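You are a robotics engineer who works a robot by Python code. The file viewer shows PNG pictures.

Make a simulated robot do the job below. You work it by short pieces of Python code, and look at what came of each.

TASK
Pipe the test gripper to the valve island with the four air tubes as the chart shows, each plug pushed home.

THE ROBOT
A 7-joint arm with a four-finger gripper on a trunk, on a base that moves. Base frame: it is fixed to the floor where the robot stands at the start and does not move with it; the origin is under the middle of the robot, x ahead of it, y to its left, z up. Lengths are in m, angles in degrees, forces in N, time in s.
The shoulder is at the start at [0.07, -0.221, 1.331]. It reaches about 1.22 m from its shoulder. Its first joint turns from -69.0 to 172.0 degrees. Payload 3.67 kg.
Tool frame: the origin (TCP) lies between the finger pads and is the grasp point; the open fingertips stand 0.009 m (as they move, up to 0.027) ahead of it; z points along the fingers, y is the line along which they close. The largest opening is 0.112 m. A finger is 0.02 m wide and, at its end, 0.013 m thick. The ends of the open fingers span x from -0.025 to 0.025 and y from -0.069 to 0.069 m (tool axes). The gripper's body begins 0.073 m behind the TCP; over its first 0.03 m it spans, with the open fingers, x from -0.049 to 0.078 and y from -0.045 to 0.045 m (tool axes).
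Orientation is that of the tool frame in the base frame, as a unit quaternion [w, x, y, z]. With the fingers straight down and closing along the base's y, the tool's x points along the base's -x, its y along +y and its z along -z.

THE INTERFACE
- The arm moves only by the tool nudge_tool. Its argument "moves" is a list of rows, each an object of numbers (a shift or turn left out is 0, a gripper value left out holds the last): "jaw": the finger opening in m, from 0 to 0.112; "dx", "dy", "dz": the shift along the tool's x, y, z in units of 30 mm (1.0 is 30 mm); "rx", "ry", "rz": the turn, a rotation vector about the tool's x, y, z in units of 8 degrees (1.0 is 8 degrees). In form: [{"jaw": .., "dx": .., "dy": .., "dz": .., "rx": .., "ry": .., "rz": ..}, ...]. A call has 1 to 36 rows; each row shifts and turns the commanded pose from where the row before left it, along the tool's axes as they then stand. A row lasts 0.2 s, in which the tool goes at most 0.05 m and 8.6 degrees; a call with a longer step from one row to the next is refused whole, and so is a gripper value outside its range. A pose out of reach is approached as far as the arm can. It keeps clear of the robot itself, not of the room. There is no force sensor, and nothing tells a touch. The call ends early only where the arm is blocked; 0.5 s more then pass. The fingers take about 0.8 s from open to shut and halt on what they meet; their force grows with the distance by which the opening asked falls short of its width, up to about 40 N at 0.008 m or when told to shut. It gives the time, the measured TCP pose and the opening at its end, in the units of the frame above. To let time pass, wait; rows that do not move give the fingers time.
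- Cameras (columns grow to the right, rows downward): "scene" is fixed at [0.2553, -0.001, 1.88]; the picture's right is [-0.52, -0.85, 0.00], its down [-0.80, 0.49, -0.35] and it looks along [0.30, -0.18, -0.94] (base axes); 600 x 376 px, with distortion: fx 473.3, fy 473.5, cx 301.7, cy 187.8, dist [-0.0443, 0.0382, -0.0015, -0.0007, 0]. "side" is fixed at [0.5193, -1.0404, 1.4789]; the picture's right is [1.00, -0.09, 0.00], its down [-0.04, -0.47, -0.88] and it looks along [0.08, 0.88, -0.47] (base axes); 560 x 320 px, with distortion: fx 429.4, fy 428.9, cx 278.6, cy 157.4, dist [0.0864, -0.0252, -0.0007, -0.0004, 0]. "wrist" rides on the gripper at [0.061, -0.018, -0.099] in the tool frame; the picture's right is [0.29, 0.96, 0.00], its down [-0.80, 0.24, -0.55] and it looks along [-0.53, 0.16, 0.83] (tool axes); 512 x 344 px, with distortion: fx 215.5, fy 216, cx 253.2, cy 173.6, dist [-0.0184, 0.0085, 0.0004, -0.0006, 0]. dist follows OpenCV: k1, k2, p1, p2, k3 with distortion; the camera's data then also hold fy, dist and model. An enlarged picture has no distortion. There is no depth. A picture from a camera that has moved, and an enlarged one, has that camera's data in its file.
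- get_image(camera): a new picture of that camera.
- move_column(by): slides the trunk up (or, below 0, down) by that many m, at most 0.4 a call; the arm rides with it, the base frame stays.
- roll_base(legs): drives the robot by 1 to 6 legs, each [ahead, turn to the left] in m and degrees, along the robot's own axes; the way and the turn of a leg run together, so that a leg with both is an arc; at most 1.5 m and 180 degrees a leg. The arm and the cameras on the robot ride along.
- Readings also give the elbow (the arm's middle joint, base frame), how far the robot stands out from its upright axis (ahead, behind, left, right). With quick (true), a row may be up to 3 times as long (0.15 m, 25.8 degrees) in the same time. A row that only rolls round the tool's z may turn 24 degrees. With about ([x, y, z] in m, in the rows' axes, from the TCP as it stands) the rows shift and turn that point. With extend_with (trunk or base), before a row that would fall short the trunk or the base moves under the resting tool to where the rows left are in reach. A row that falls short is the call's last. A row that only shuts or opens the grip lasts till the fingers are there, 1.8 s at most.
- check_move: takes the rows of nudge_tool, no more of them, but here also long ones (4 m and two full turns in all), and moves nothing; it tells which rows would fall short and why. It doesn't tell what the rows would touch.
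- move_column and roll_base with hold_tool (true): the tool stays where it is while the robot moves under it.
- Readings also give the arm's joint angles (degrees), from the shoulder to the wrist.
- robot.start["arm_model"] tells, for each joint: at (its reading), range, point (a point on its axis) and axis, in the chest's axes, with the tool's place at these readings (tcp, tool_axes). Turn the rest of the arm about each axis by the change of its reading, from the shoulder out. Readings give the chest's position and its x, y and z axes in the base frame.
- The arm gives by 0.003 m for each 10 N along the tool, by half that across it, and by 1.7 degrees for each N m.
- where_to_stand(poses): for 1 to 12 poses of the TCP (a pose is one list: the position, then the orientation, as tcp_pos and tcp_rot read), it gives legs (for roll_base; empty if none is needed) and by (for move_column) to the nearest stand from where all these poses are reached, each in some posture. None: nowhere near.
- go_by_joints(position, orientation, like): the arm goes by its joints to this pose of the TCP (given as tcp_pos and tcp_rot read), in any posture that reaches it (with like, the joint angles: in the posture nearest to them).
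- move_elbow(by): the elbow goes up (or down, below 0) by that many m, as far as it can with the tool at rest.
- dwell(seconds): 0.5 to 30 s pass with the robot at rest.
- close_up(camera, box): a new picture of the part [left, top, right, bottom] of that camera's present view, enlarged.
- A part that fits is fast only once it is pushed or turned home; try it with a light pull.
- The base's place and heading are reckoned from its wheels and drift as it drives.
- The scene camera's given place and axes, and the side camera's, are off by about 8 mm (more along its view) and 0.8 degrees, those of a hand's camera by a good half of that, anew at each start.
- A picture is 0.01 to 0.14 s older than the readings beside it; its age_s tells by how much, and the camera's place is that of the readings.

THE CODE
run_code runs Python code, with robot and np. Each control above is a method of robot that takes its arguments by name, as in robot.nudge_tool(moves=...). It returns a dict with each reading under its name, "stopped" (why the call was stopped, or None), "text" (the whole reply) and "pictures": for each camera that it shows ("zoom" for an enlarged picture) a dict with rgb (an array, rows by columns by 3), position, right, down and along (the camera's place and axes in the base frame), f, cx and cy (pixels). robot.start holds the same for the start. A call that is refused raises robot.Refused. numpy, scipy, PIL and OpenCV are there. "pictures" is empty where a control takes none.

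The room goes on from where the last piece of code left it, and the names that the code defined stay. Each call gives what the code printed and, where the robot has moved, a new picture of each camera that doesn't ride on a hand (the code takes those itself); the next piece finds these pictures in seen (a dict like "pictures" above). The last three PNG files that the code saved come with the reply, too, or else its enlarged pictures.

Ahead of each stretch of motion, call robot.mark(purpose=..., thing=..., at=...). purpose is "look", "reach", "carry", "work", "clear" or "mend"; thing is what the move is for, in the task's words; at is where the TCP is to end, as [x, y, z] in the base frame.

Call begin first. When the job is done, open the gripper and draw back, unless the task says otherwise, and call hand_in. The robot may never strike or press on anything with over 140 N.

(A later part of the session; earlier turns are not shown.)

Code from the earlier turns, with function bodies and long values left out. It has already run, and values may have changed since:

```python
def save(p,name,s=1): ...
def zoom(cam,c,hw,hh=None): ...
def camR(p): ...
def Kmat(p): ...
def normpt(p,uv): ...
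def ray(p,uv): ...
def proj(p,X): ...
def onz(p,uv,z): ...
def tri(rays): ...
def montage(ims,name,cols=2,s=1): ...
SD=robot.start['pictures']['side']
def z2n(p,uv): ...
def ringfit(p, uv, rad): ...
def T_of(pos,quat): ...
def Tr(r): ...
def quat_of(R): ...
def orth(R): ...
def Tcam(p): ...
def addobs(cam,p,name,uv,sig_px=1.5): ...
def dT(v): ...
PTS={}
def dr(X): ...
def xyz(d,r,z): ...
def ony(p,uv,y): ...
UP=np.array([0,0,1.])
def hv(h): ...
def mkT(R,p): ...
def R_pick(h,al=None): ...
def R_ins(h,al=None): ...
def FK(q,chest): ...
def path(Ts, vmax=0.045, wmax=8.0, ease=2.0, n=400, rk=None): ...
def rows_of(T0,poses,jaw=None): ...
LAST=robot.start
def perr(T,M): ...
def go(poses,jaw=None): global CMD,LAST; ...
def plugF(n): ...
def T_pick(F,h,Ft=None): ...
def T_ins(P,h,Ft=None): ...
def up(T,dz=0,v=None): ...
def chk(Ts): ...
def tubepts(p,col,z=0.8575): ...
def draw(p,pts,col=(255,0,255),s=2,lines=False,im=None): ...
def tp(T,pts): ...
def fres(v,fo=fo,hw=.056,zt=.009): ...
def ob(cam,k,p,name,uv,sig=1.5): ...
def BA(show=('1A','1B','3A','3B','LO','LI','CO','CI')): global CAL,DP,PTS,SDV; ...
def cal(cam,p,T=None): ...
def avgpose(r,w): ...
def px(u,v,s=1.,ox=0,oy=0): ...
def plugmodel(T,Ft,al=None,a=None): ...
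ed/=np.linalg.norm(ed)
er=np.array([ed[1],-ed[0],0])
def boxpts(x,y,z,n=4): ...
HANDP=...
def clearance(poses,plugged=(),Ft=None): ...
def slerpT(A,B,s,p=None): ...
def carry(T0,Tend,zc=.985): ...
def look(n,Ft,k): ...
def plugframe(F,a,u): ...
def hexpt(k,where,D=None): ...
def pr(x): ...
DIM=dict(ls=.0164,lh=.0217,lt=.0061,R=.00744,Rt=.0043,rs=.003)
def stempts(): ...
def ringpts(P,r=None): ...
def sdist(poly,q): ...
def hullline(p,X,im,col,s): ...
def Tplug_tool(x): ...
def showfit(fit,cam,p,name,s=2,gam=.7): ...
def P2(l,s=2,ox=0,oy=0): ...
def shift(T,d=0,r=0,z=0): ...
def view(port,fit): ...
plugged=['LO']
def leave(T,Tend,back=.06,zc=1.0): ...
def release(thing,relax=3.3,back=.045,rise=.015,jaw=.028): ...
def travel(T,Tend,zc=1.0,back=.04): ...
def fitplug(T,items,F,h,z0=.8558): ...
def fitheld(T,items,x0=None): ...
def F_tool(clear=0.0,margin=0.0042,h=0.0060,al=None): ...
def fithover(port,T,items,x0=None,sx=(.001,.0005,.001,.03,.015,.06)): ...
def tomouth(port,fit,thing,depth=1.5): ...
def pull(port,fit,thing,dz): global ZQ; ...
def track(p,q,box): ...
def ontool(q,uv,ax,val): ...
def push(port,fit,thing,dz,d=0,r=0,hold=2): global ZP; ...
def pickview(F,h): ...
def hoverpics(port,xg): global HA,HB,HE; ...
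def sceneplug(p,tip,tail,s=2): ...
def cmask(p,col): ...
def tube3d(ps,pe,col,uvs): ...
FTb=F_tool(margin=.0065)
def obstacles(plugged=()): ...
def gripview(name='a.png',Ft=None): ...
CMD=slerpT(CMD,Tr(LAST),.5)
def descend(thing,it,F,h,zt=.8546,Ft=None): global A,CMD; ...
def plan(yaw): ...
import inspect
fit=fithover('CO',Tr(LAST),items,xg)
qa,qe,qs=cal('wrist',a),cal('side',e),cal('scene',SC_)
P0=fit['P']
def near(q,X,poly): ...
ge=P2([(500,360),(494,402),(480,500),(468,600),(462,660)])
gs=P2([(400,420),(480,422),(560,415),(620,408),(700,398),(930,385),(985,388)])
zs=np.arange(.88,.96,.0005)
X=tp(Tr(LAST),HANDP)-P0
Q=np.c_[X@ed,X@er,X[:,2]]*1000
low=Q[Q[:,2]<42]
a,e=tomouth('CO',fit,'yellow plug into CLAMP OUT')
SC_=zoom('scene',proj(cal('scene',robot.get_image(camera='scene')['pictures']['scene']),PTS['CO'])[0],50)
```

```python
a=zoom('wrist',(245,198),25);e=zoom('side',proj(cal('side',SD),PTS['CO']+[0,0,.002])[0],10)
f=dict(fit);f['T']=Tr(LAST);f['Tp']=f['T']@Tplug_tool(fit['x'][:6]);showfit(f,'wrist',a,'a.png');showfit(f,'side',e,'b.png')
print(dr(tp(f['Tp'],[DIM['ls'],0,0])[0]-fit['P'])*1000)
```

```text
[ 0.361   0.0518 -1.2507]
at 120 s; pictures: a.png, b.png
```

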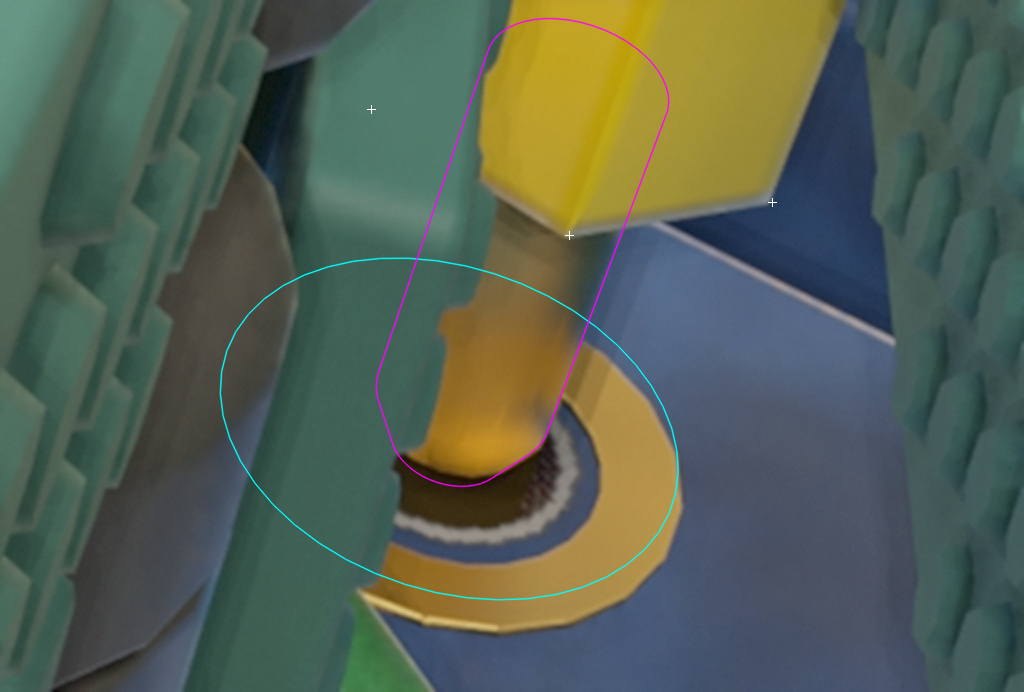

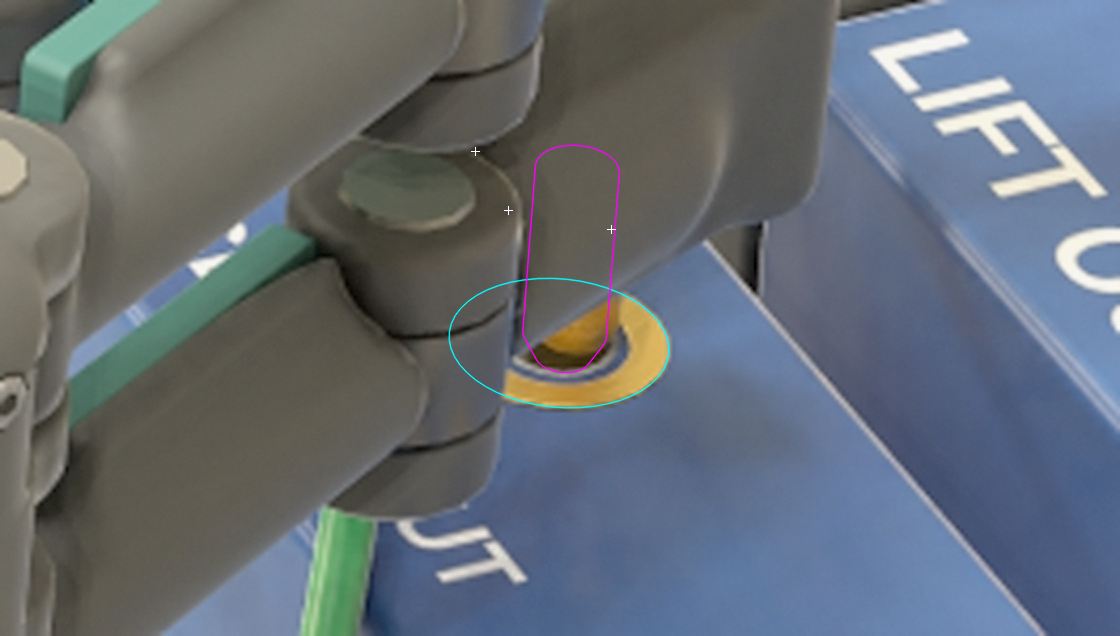

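```python
push('CO',fit,'yellow plug into CLAMP OUT',12.5,d=-1.0,r=0,hold=0)
SC_=zoom('scene',proj(cal('scene',robot.get_image(camera='scene')['pictures']['scene']),PTS['CO'])[0],40);save(SC_,'c.png',2)
```

```text
t 121.2 rows 5 stopped None tcp [0.69, -0.2708, 0.9371] open 0.0147 err mm [ 0.7 -1.4  2.5] deg [ 0.31 -0.17 -0.39] 
  q [85.3, 64.9, 45.5, 112.7, -85.1, 44.9, 157.9] elbow [0.3103, -0.6809, 1.2835] chest [0.0006, -0.002, 1.3311]
moved [ -0.7557   0.0941 -10.    ]
face - port mm [-0.1469  0.3673  5.2249]
at 121 s; pictures: scene, side, a.png, b.png, c.png
```

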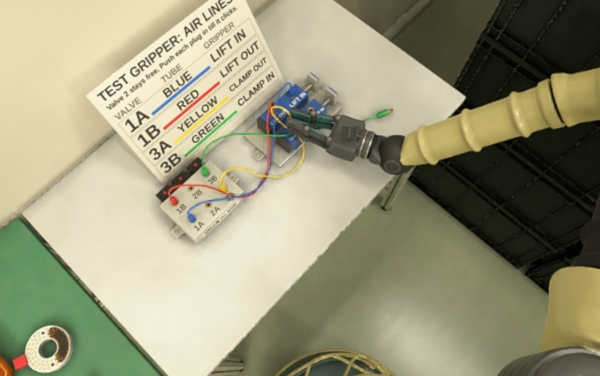

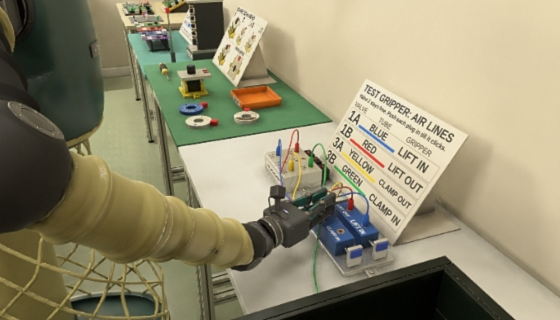

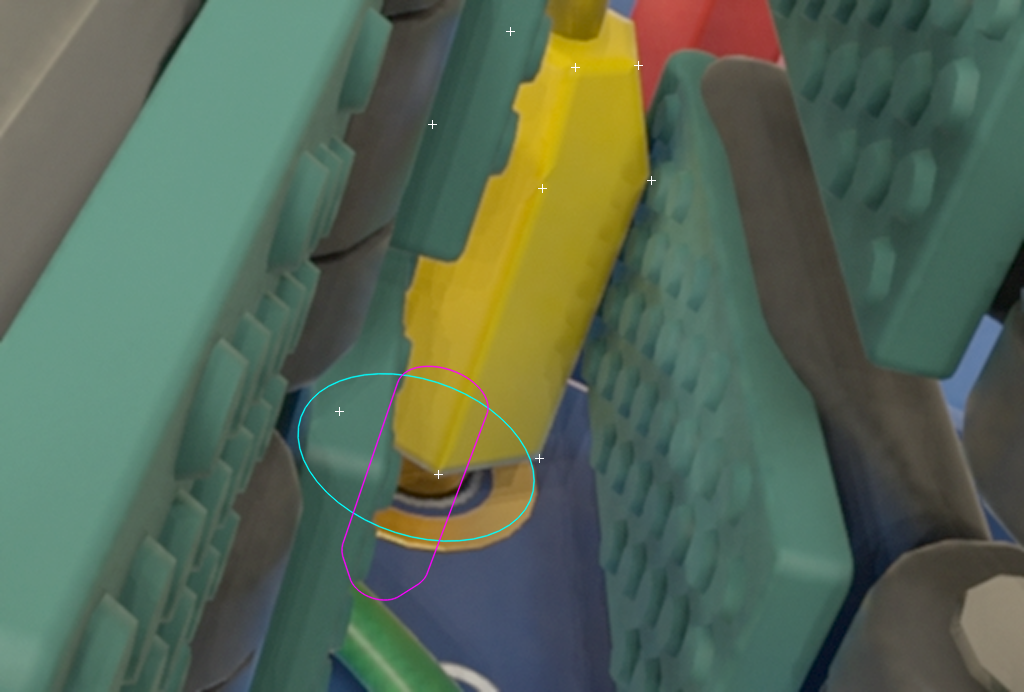

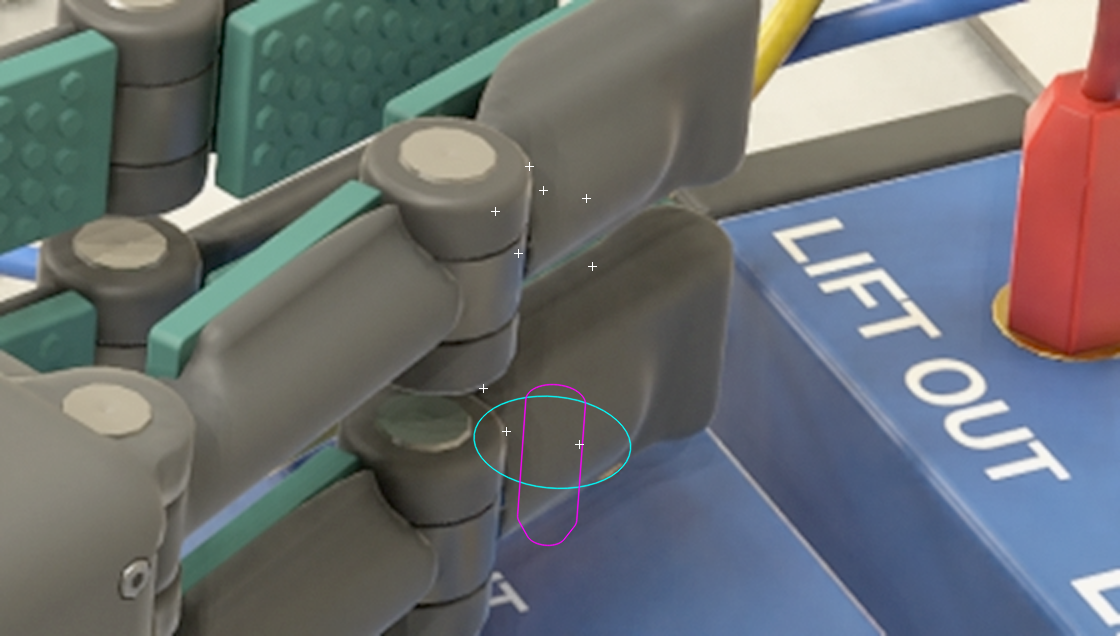

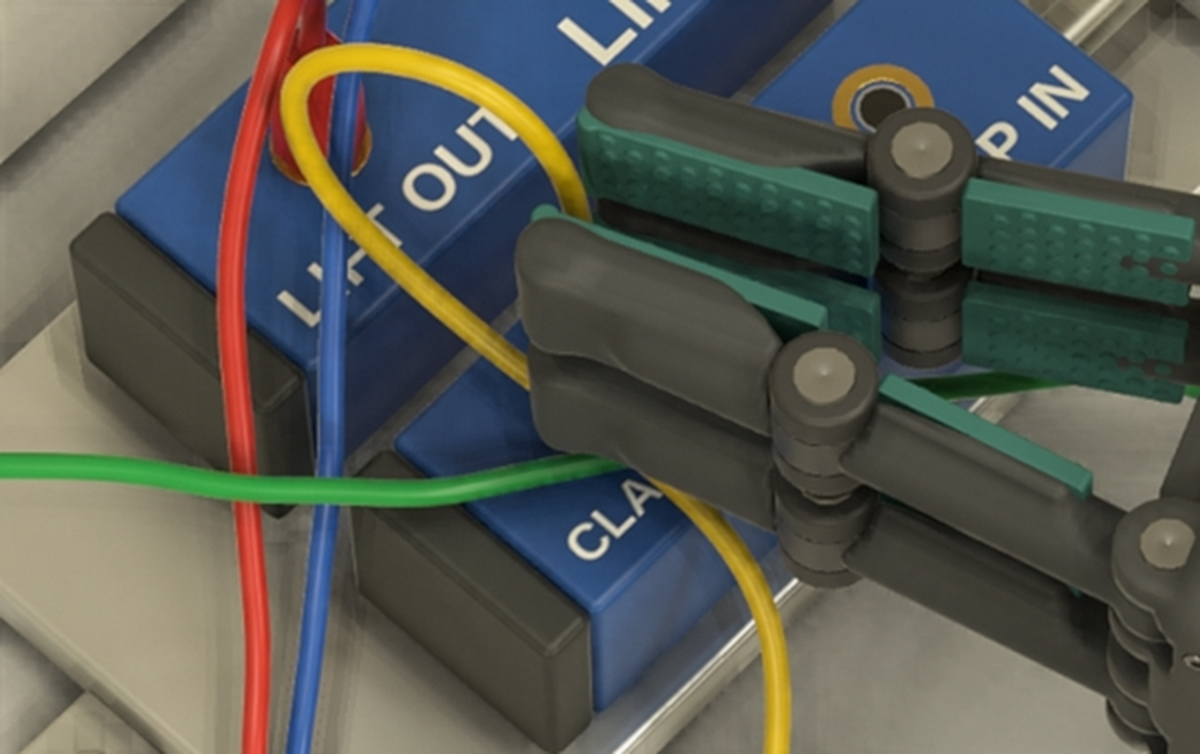

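```python
R0=shift(CMD,0,0,2.3);R1=shift(R0,0,0,3.7)
robot.mark(purpose='reach',thing='yellow plug (higher grip, to spare the tubes under the finger)',at=R1[:3,3].tolist())
T0=Tr(LAST)
r=go([R0,R0,R1,R1,R1],[None,.020,.020,.020,0.0])
print('moved',dr(Tr(r)[:3,3]-T0[:3,3])*1000)
Z=view('CO',fit)
SC_=zoom('scene',proj(cal('scene',robot.get_image(camera='scene')['pictures']['scene']),PTS['CO'])[0],40);save(SC_,'c.png',2)
```

```text
t 122.9 rows 5 stopped None tcp [0.6899, -0.2705, 0.9419] open 0.0151 err mm [ 0.6 -1.1  1.3] deg [ 0.32 -0.16  0.13] 
  q [85.9, 65.2, 45.3, 113.0, -85.8, 44.3, 158.5] elbow [0.3114, -0.6833, 1.2879] chest [-0.0003, 0.0001, 1.3301]
moved [-0.0129 -0.316   4.8   ]
face - port mm [-0.233  -0.1324 10.0252]
at 123 s; pictures: scene, side, a.png, b.png, c.png
```

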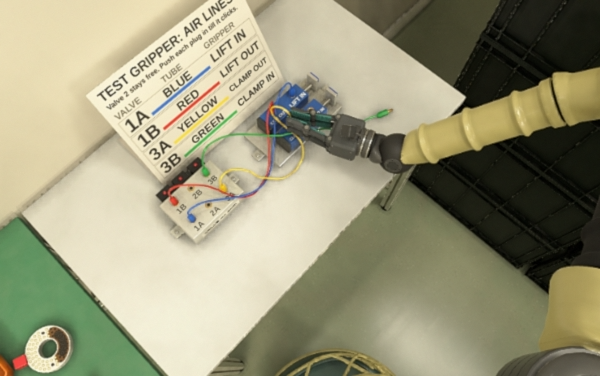

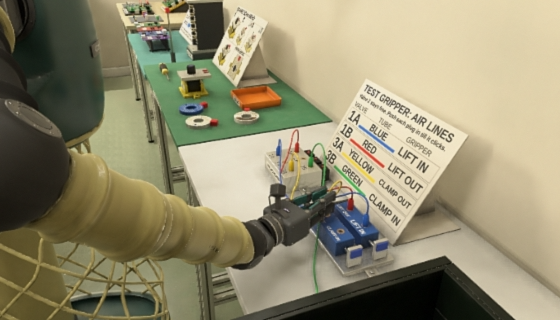

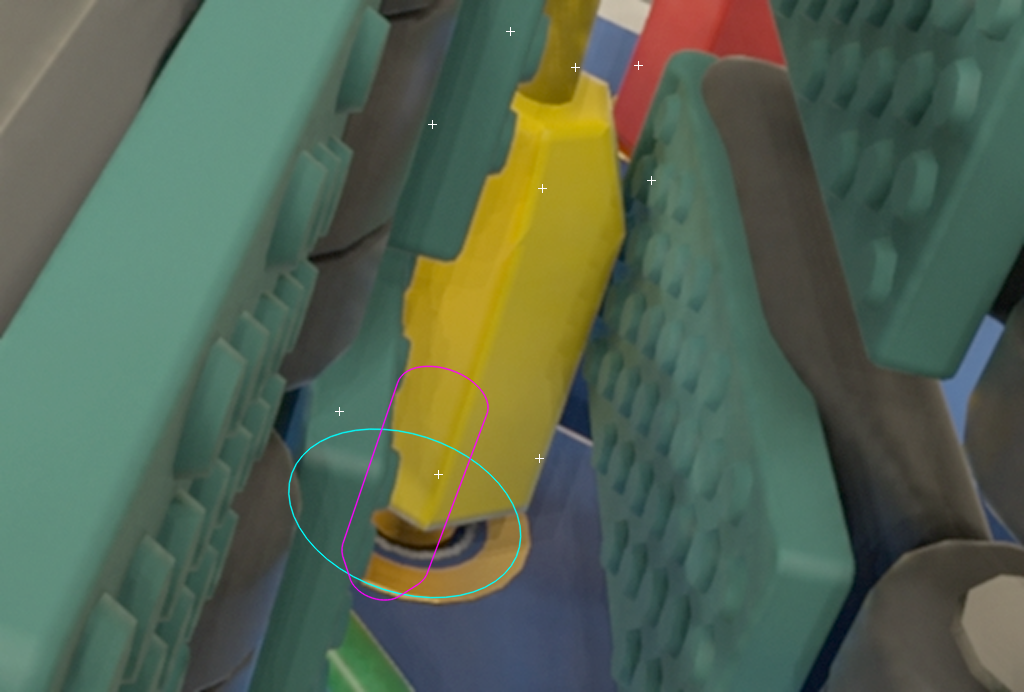

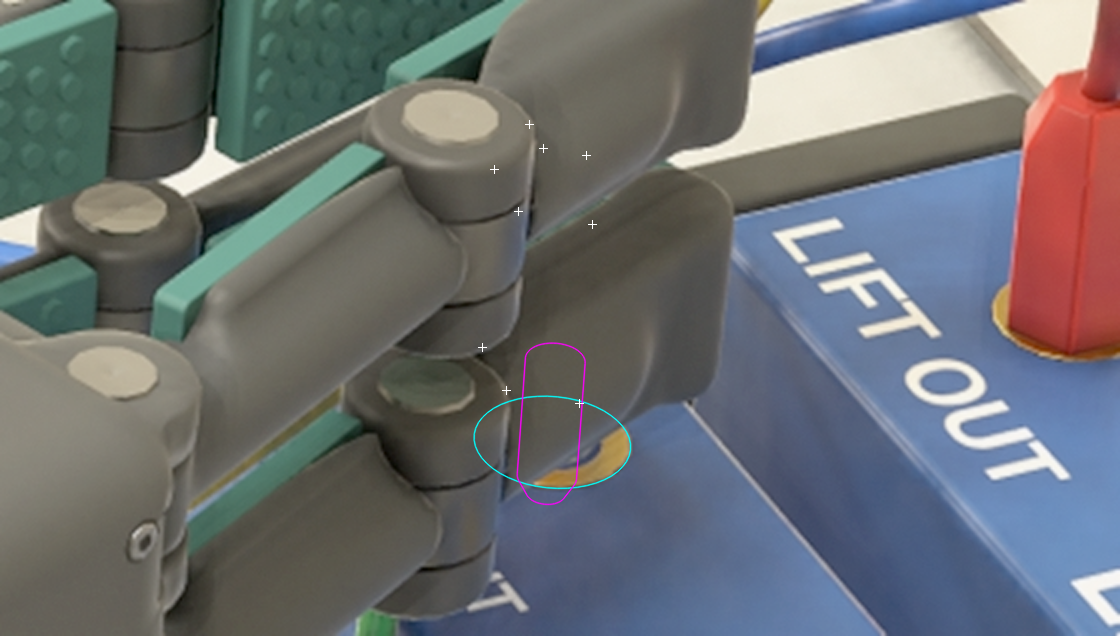

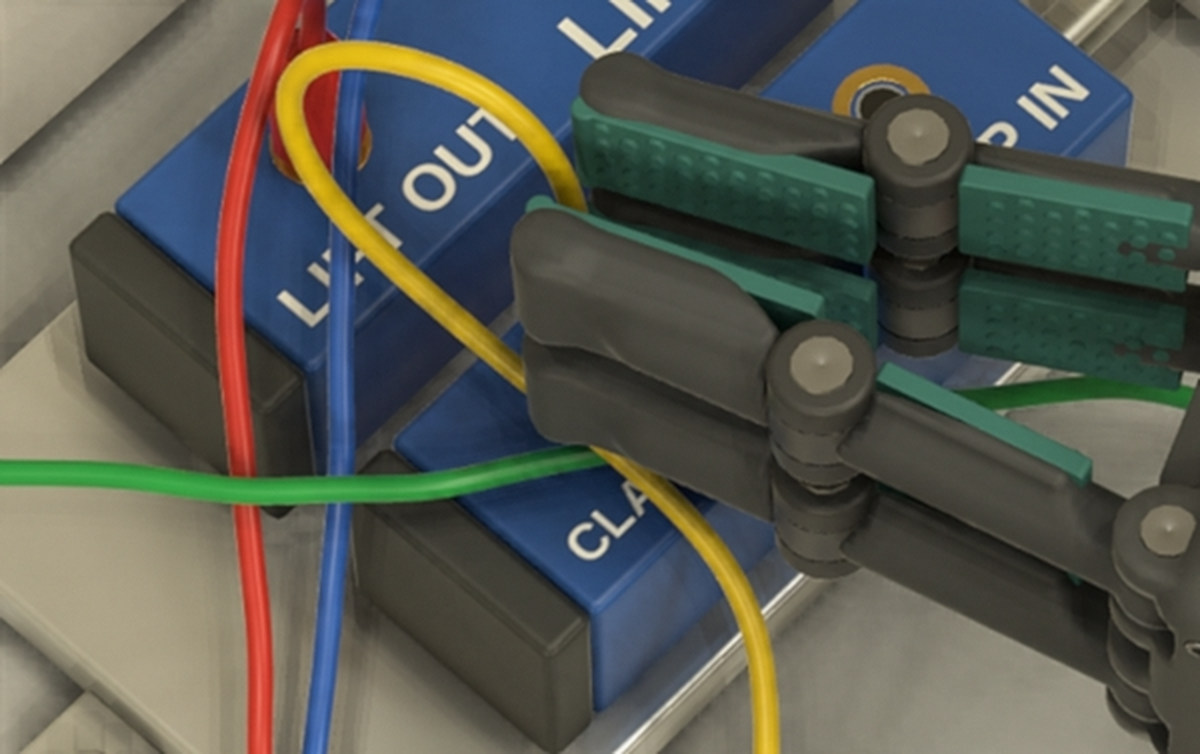

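```python
fit['x']=fit['x'].copy();fit['x'][:3]+=Tr(LAST)[:3,:3].T@np.array([0,0,-.0048])
push('CO',fit,'yellow plug into CLAMP OUT',15.0,d=0,r=0,hold=1)
```

```text
t 124.2 rows 6 stopped None tcp [0.6896, -0.2716, 0.9365] open 0.0151 err mm [ 0.3 -2.2 10.9] deg [ 0.56 -1.11 -0.15] 
  q [84.9, 64.3, 45.2, 112.0, -86.1, 46.3, 158.5] elbow [0.3156, -0.6774, 1.2797] chest [-0.0016, -0.0006, 1.3307]
moved [-0.5933  0.9737 -5.4   ]
face - port mm [-0.1635  0.9609  0.1661]
at 124 s; pictures: scene, side, a.png, b.png
```

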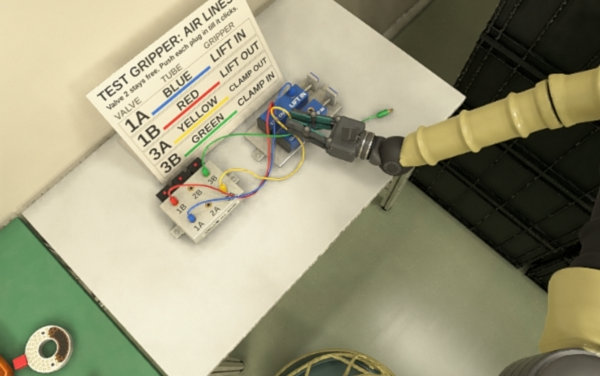

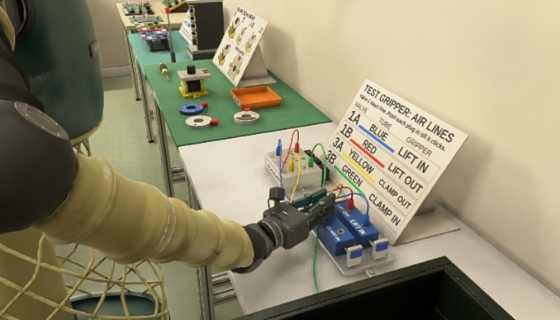

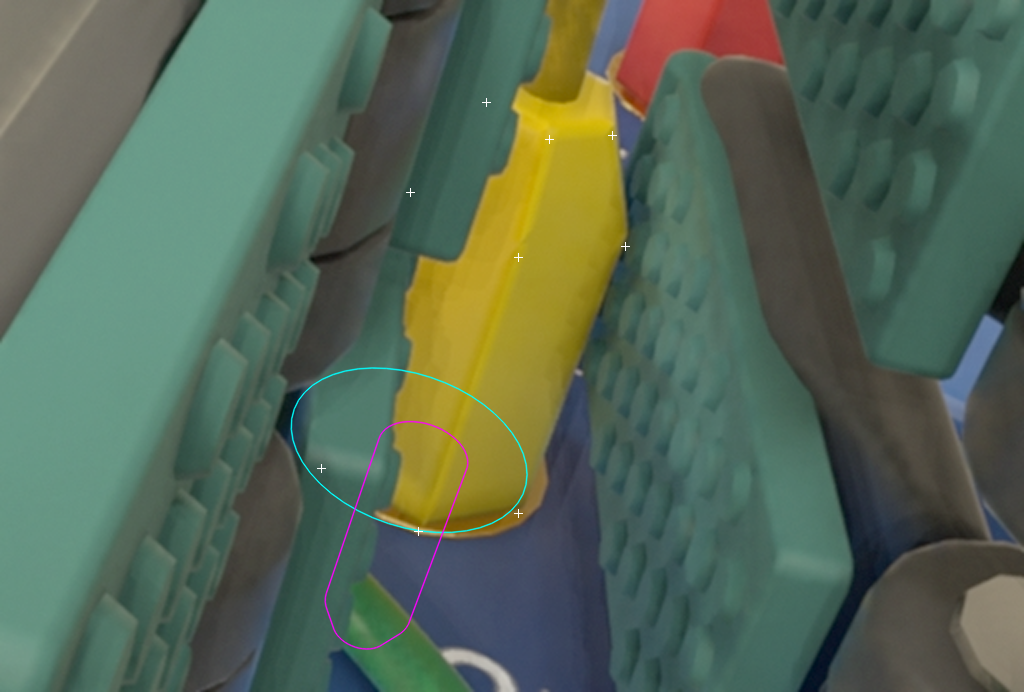

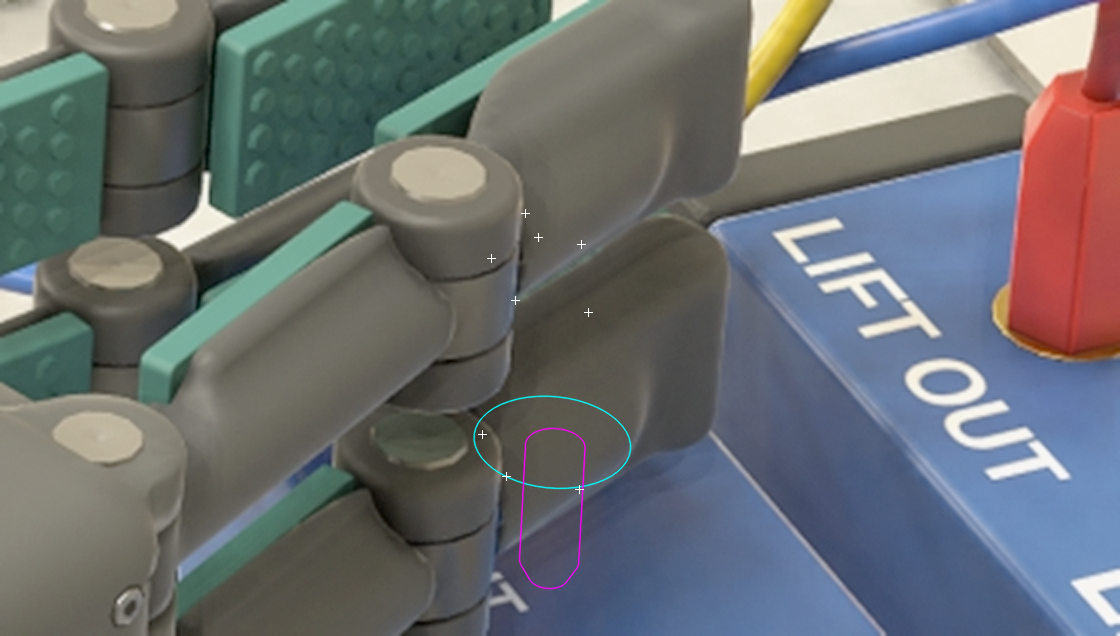

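```python
pull('CO',fit,'yellow plug in CLAMP OUT (light pull)',12.0)
```

```text
t 125.0 rows 3 stopped None tcp [0.6899, -0.2702, 0.9371] open 0.0148 err mm [ 0.6 -0.8 -0.5] deg [-0.07 -0.04 -0.05] 
  q [85.8, 64.8, 45.0, 112.8, -85.0, 44.7, 157.6] elbow [0.3143, -0.68, 1.2877] chest [0.0014, -0.0017, 1.3291]
moved [ 0.6765 -1.2619  0.6   ]
face - port mm [-0.2695 -0.142   0.3003]
px shift wrist (6 px = 1 mm) (array([-0.7839,  2.2652], dtype=float32), 0.99)
at 125 s; pictures: scene, side, a.png, b.png
```

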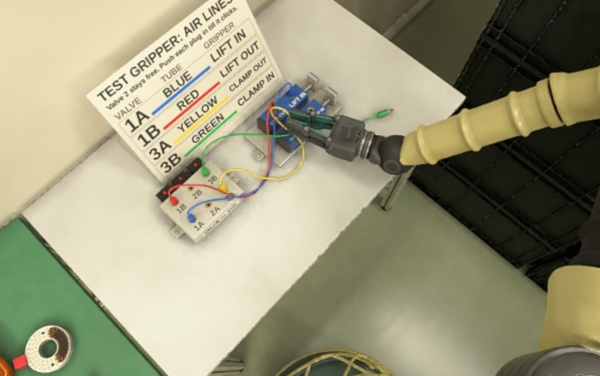

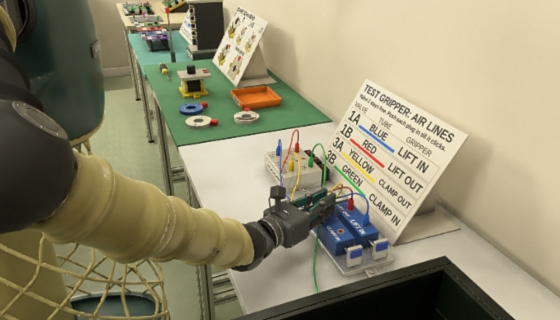

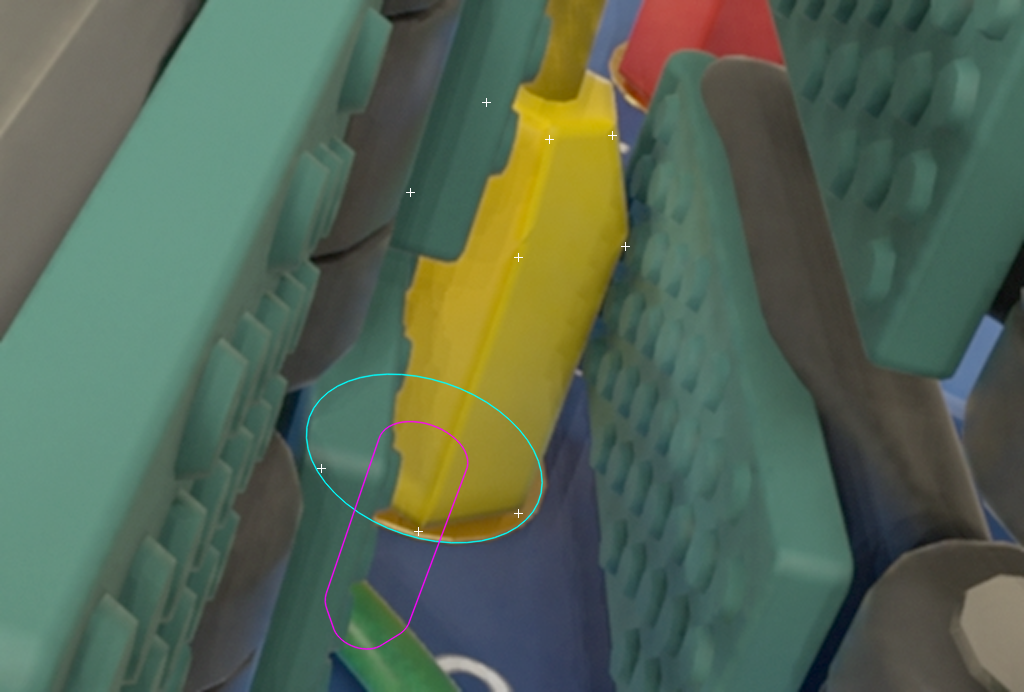

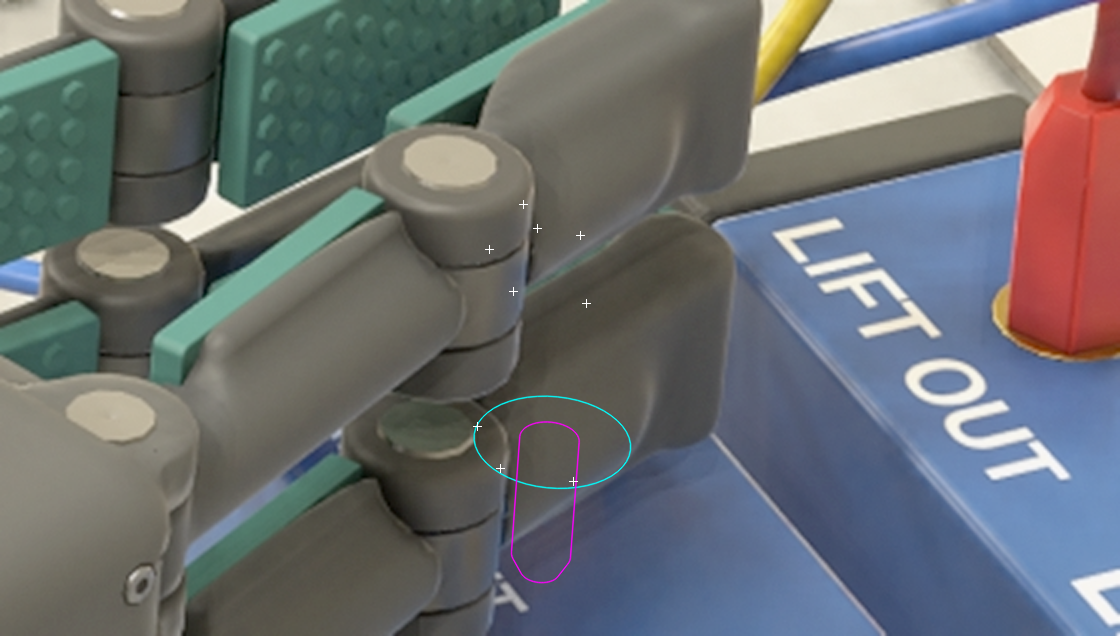

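```python
plugged.append('CO')
G=zoom('scene',(382,114),22);save(G,'a.png',2)
G2=zoom('scene',(340,135),75);save(G2,'b.png',2)
e=zoom('side',(330,255),80);save(e,'c.png',2)
```

```text
at 125 s; pictures: a.png, b.png, c.png
```

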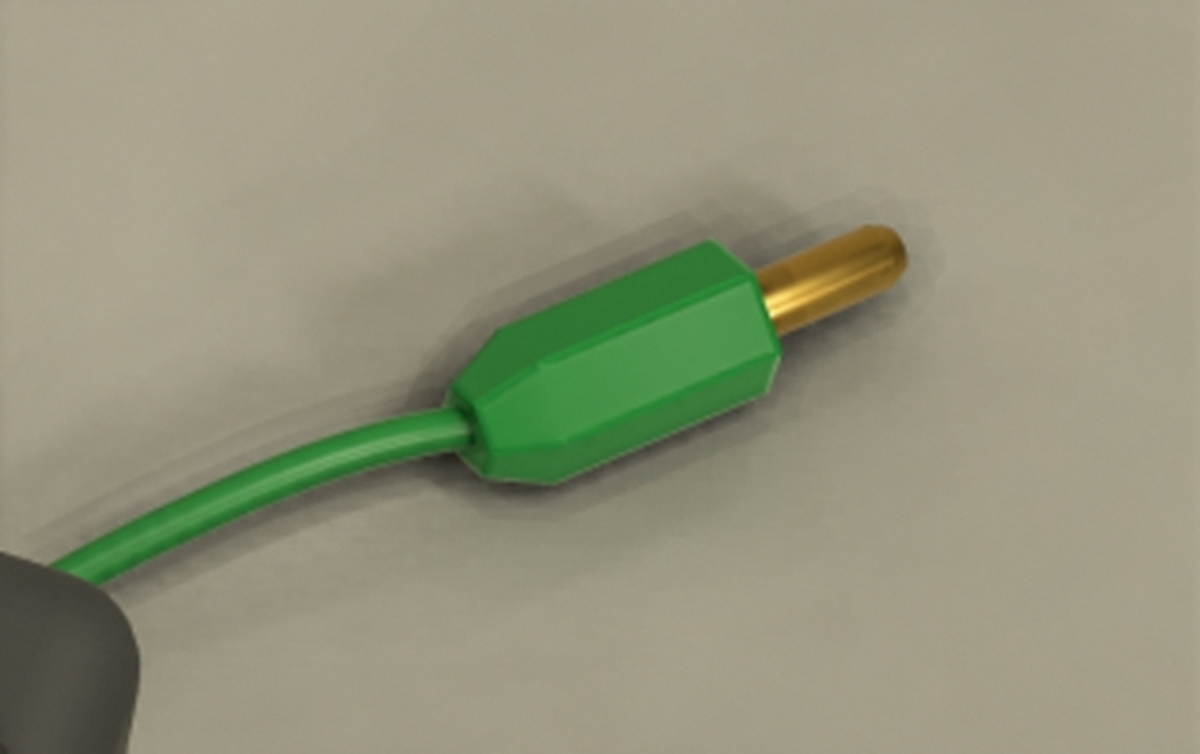

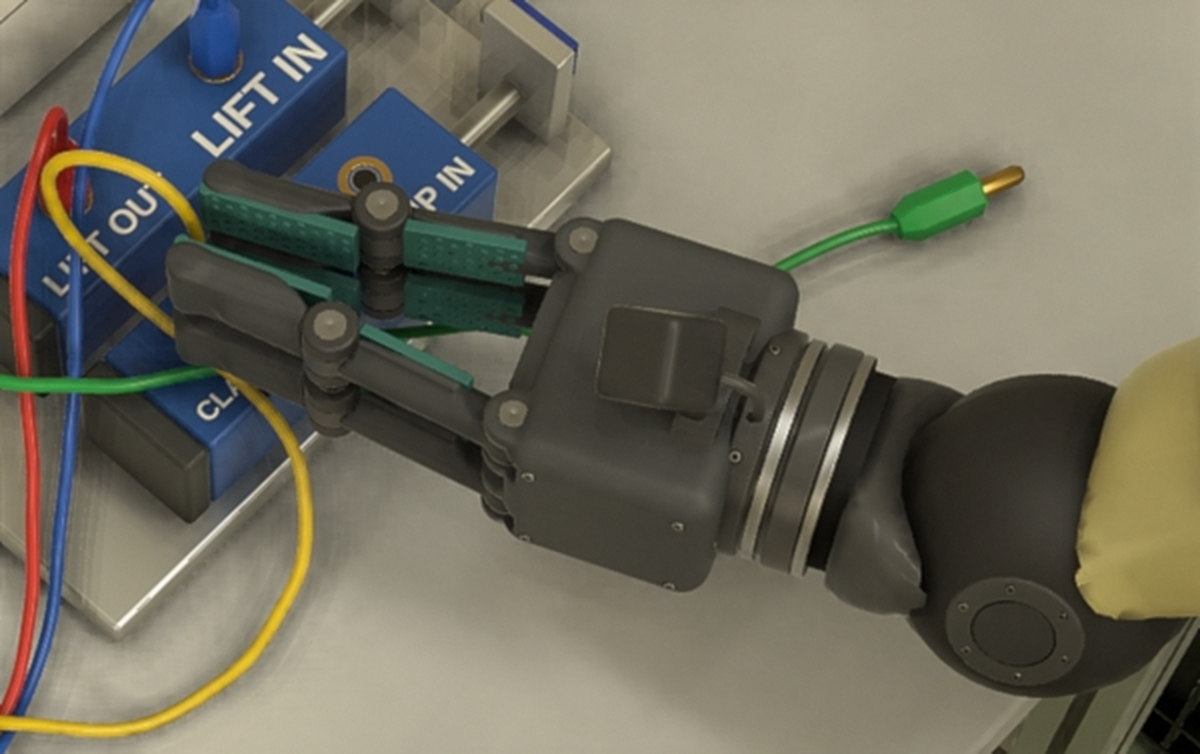

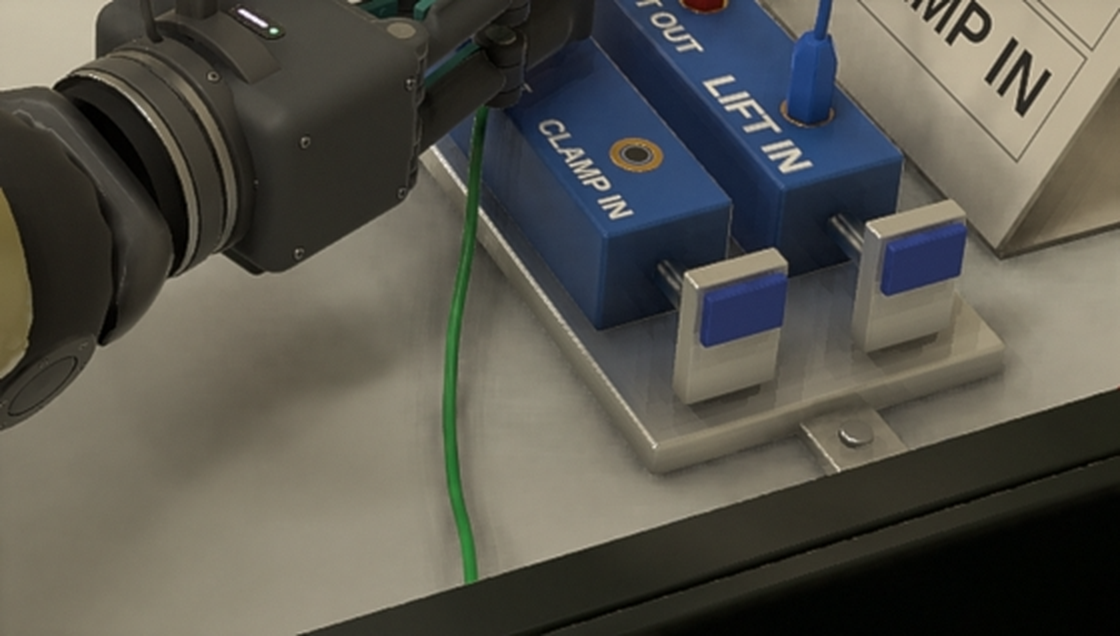

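```python
F,h=sceneplug(G,(905,246),(462,432))
r=release('yellow plug in CLAMP OUT',relax=0.8,back=.055,rise=.015)
G2=zoom('scene',(320,125),75);save(G2,'a.png',2)
e=zoom('side',proj(cal('side',SD),PTS['CO']+[0,0,.025])[0],45);save(e,'b.png',2)
G=zoom('scene',(382,114),22);save(G,'c.png',2)
```

```text
plug [0.4848 0.6523 0.856 ] -95.66296750829562 len 0.045522770447541855
t 126.8 rows 5 stopped None tcp [0.6456, -0.3036, 0.9527] open 0.0282 err mm [-0.4 -0.3  0.9] deg [-0.07 -0.04 -0.2 ] 
  q [87.6, 72.1, 43.2, 117.0, -90.8, 42.7, 159.6] elbow [0.2515, -0.7083, 1.2946] chest [-0.0001, 0.0003, 1.3305]
at 127 s; pictures: scene, side, a.png, b.png, c.png
```

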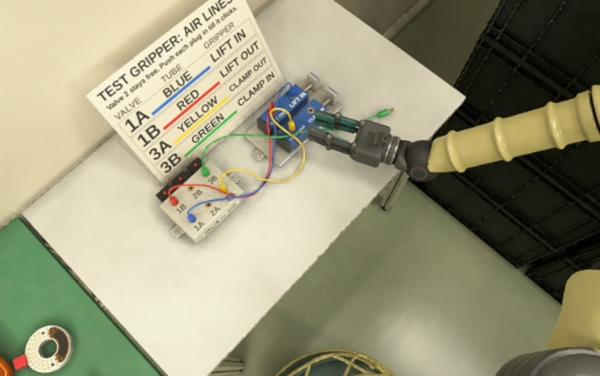

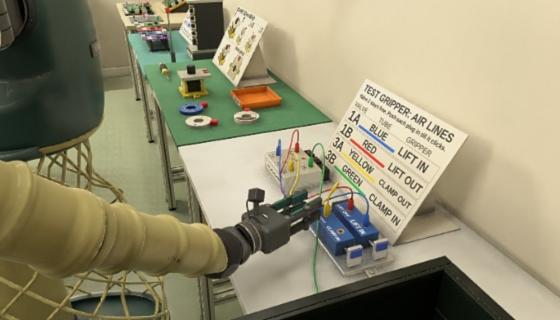

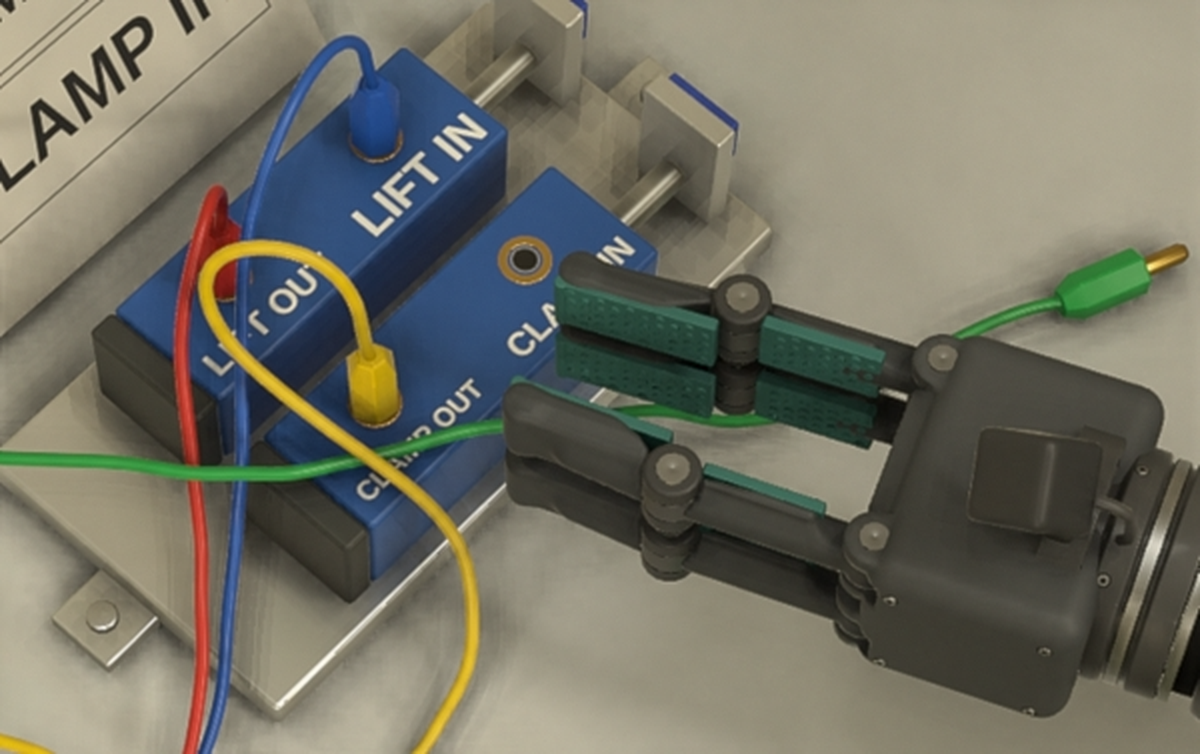

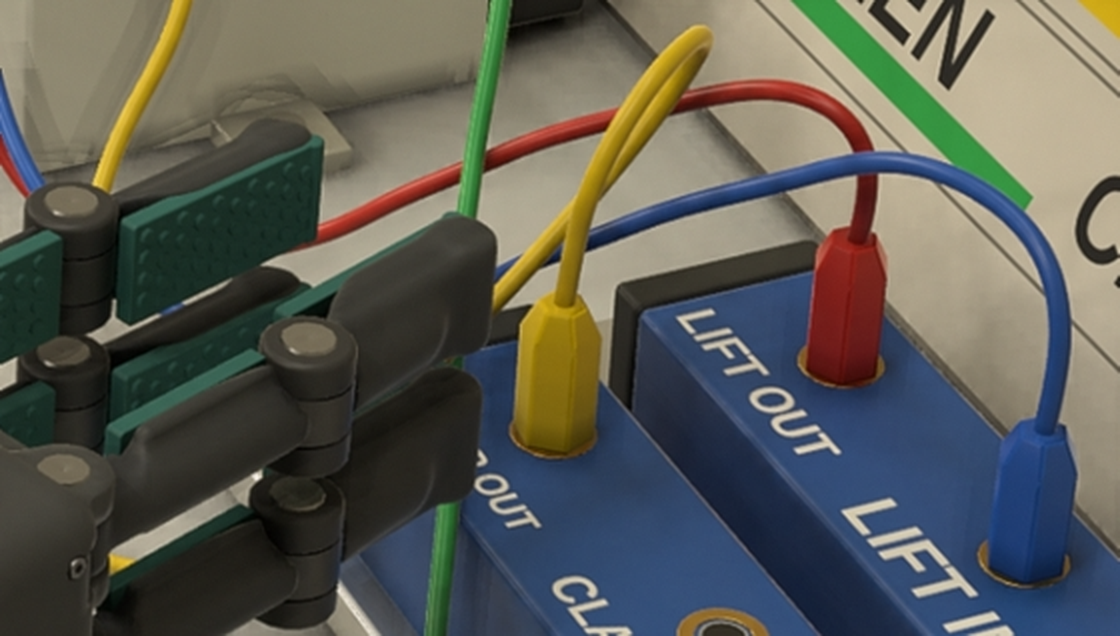

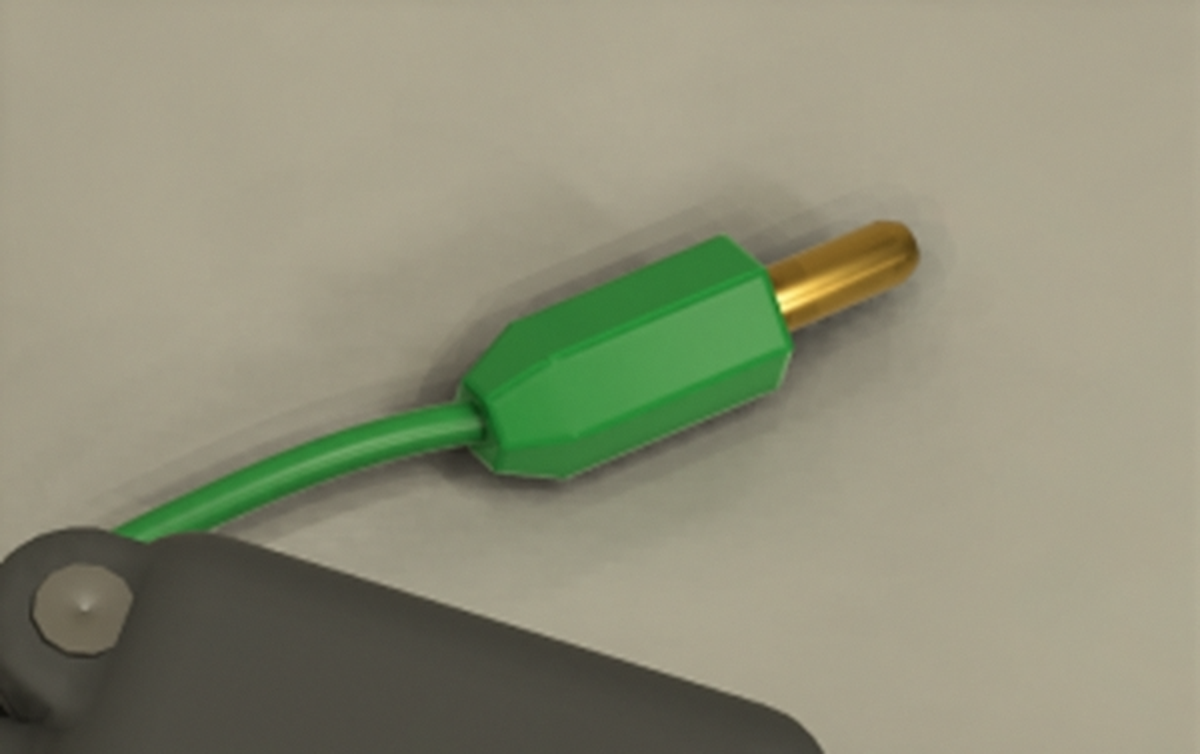

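```python
F,h=sceneplug(G,(918,241),(474,426))
F[2]=.8555;A=T_pick(F,h,FTb);H=up(A,.025)
CMD=slerpT(CMD,Tr(LAST),.5)
print(dr(CMD[:3,3]),dr(H[:3,3]))
p1=slerpT(CMD,H,.25);p1[:3,3]=xyz(.515,.515,.975)
p2=slerpT(CMD,H,.9);p2[:3,3]=H[:3,3];p2[2,3]=.965
ps=path([CMD,p1,p2,H]);print(len(ps))
print(chk(ps)); clearance(ps,plugged)
print(np.round([dr(T[:3,3]) for T in ps],3))
```

```text
plug [0.4843 0.6535 0.856 ] -95.82383076285674 len 0.045571598377134905
[0.5363 0.4706 0.9523] [0.4965 0.6232 0.9024]
15
would fall short: row 6, 7, 8, 9, 10, 11, 12, 13 (row 6: joint 7 at its end (1 is at the shoulder); short by 0.004 m and 2.0 degrees; another posture of the arm reaches the last pose; with extend_with the robot looks for a place from which the rows are in reach)
{'stopped': None, 'text': 'would fall short: row 6, 7, 8, 9, 10, 11, 12, 13 (row 6: joint 7 at its end (1 is at the shoulder); short by 0.004 m and 2.0 degrees; another posture of the arm reaches the last pose; with extend_with the robot looks for a place from which the rows are in reach)', 'would fall short': 'row 6, 7, 8, 9, 10, 11, 12, 13 (row 6: joint 7 at its end (1 is at the shoulder); short by 0.004 m and 2.0 degrees; another posture of the arm reaches the last pose; with extend_with the robot looks for a place from which the rows are in reach)', 'pictures': {}}
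  table [60, 70, 81, 82, 82, 82, 82, 81, 81, 79, 75, 68, 55, 36, 25]
  cyl [32, 38, 45, 51, 57, 64, 72, 77, 78, 78, 79, 82, 86, 90, 87]
[[0.535 0.474 0.954]
 [0.53  0.484 0.958]
 [0.525 0.498 0.963]
 [0.52  0.511 0.967]
 [0.516 0.524 0.969]
 [0.512 0.537 0.97 ]
 [0.509 0.55  0.971]
 [0.507 0.563 0.97 ]
 [0.505 0.576 0.969]
 [0.502 0.588 0.966]
 [0.501 0.6   0.96 ]
 [0.499 0.61  0.95 ]
 [0.497 0.619 0.934]
 [0.497 0.623 0.913]
 [0.496 0.623 0.902]]
at 127 s; pictures: scene, side
```

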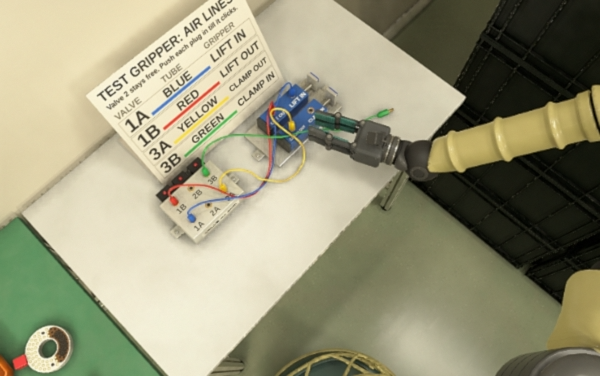

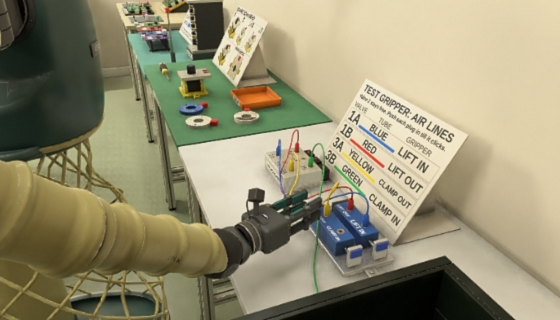

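```python
import types
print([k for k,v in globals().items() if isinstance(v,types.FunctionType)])
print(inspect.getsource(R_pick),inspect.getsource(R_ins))
def Rhp(hd,pitch):
    # tool heading hd, fingers pitched down by 'pitch' degrees
    z=hv(hd)*np.cos(np.radians(pitch))-UP*np.sin(np.radians(pitch));x=hv(hd)*np.sin(np.radians(pitch))+UP*np.cos(np.radians(pitch))
    return np.c_[x,np.cross(z,x),z]
print(np.round(Rhp(h+180,90),3),np.round(H[:3,:3],3))
for (h1,t1,h2,t2) in [(38,35,70,88),(34,35,55,88),(30,35,45,88)]:
    p1=mkT(Rhp(h1,t1),xyz(.515,.515,.975));p2=mkT(Rhp(h2,t2),np.r_[H[:2,3],.965])
    ps=path([CMD,p1,p2,H]);print(h1,t1,h2,t2,len(ps));chk(ps)
```

```text
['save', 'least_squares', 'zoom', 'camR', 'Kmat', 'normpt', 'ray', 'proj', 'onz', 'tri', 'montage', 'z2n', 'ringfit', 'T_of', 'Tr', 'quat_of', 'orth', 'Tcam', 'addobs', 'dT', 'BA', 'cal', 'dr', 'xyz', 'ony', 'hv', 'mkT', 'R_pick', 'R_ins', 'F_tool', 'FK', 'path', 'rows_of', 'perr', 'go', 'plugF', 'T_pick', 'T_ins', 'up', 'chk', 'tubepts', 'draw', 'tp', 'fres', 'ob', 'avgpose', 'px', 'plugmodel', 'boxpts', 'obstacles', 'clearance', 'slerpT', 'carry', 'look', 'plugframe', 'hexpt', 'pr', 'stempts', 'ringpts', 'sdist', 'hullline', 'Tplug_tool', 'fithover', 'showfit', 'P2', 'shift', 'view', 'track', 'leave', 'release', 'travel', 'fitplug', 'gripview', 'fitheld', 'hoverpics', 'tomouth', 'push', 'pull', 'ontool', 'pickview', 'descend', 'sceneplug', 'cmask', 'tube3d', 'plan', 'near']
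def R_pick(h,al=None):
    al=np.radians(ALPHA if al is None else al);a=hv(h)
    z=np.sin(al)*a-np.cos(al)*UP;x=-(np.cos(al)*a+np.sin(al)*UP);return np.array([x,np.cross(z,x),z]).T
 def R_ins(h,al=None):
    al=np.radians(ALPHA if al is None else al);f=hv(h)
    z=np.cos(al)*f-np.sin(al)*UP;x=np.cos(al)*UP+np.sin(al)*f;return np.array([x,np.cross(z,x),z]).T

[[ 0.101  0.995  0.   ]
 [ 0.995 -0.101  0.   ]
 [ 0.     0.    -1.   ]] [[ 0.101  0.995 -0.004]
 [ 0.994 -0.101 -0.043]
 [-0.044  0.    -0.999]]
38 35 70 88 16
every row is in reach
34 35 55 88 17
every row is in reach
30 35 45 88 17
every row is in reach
at 127 s; pictures: scene, side
```

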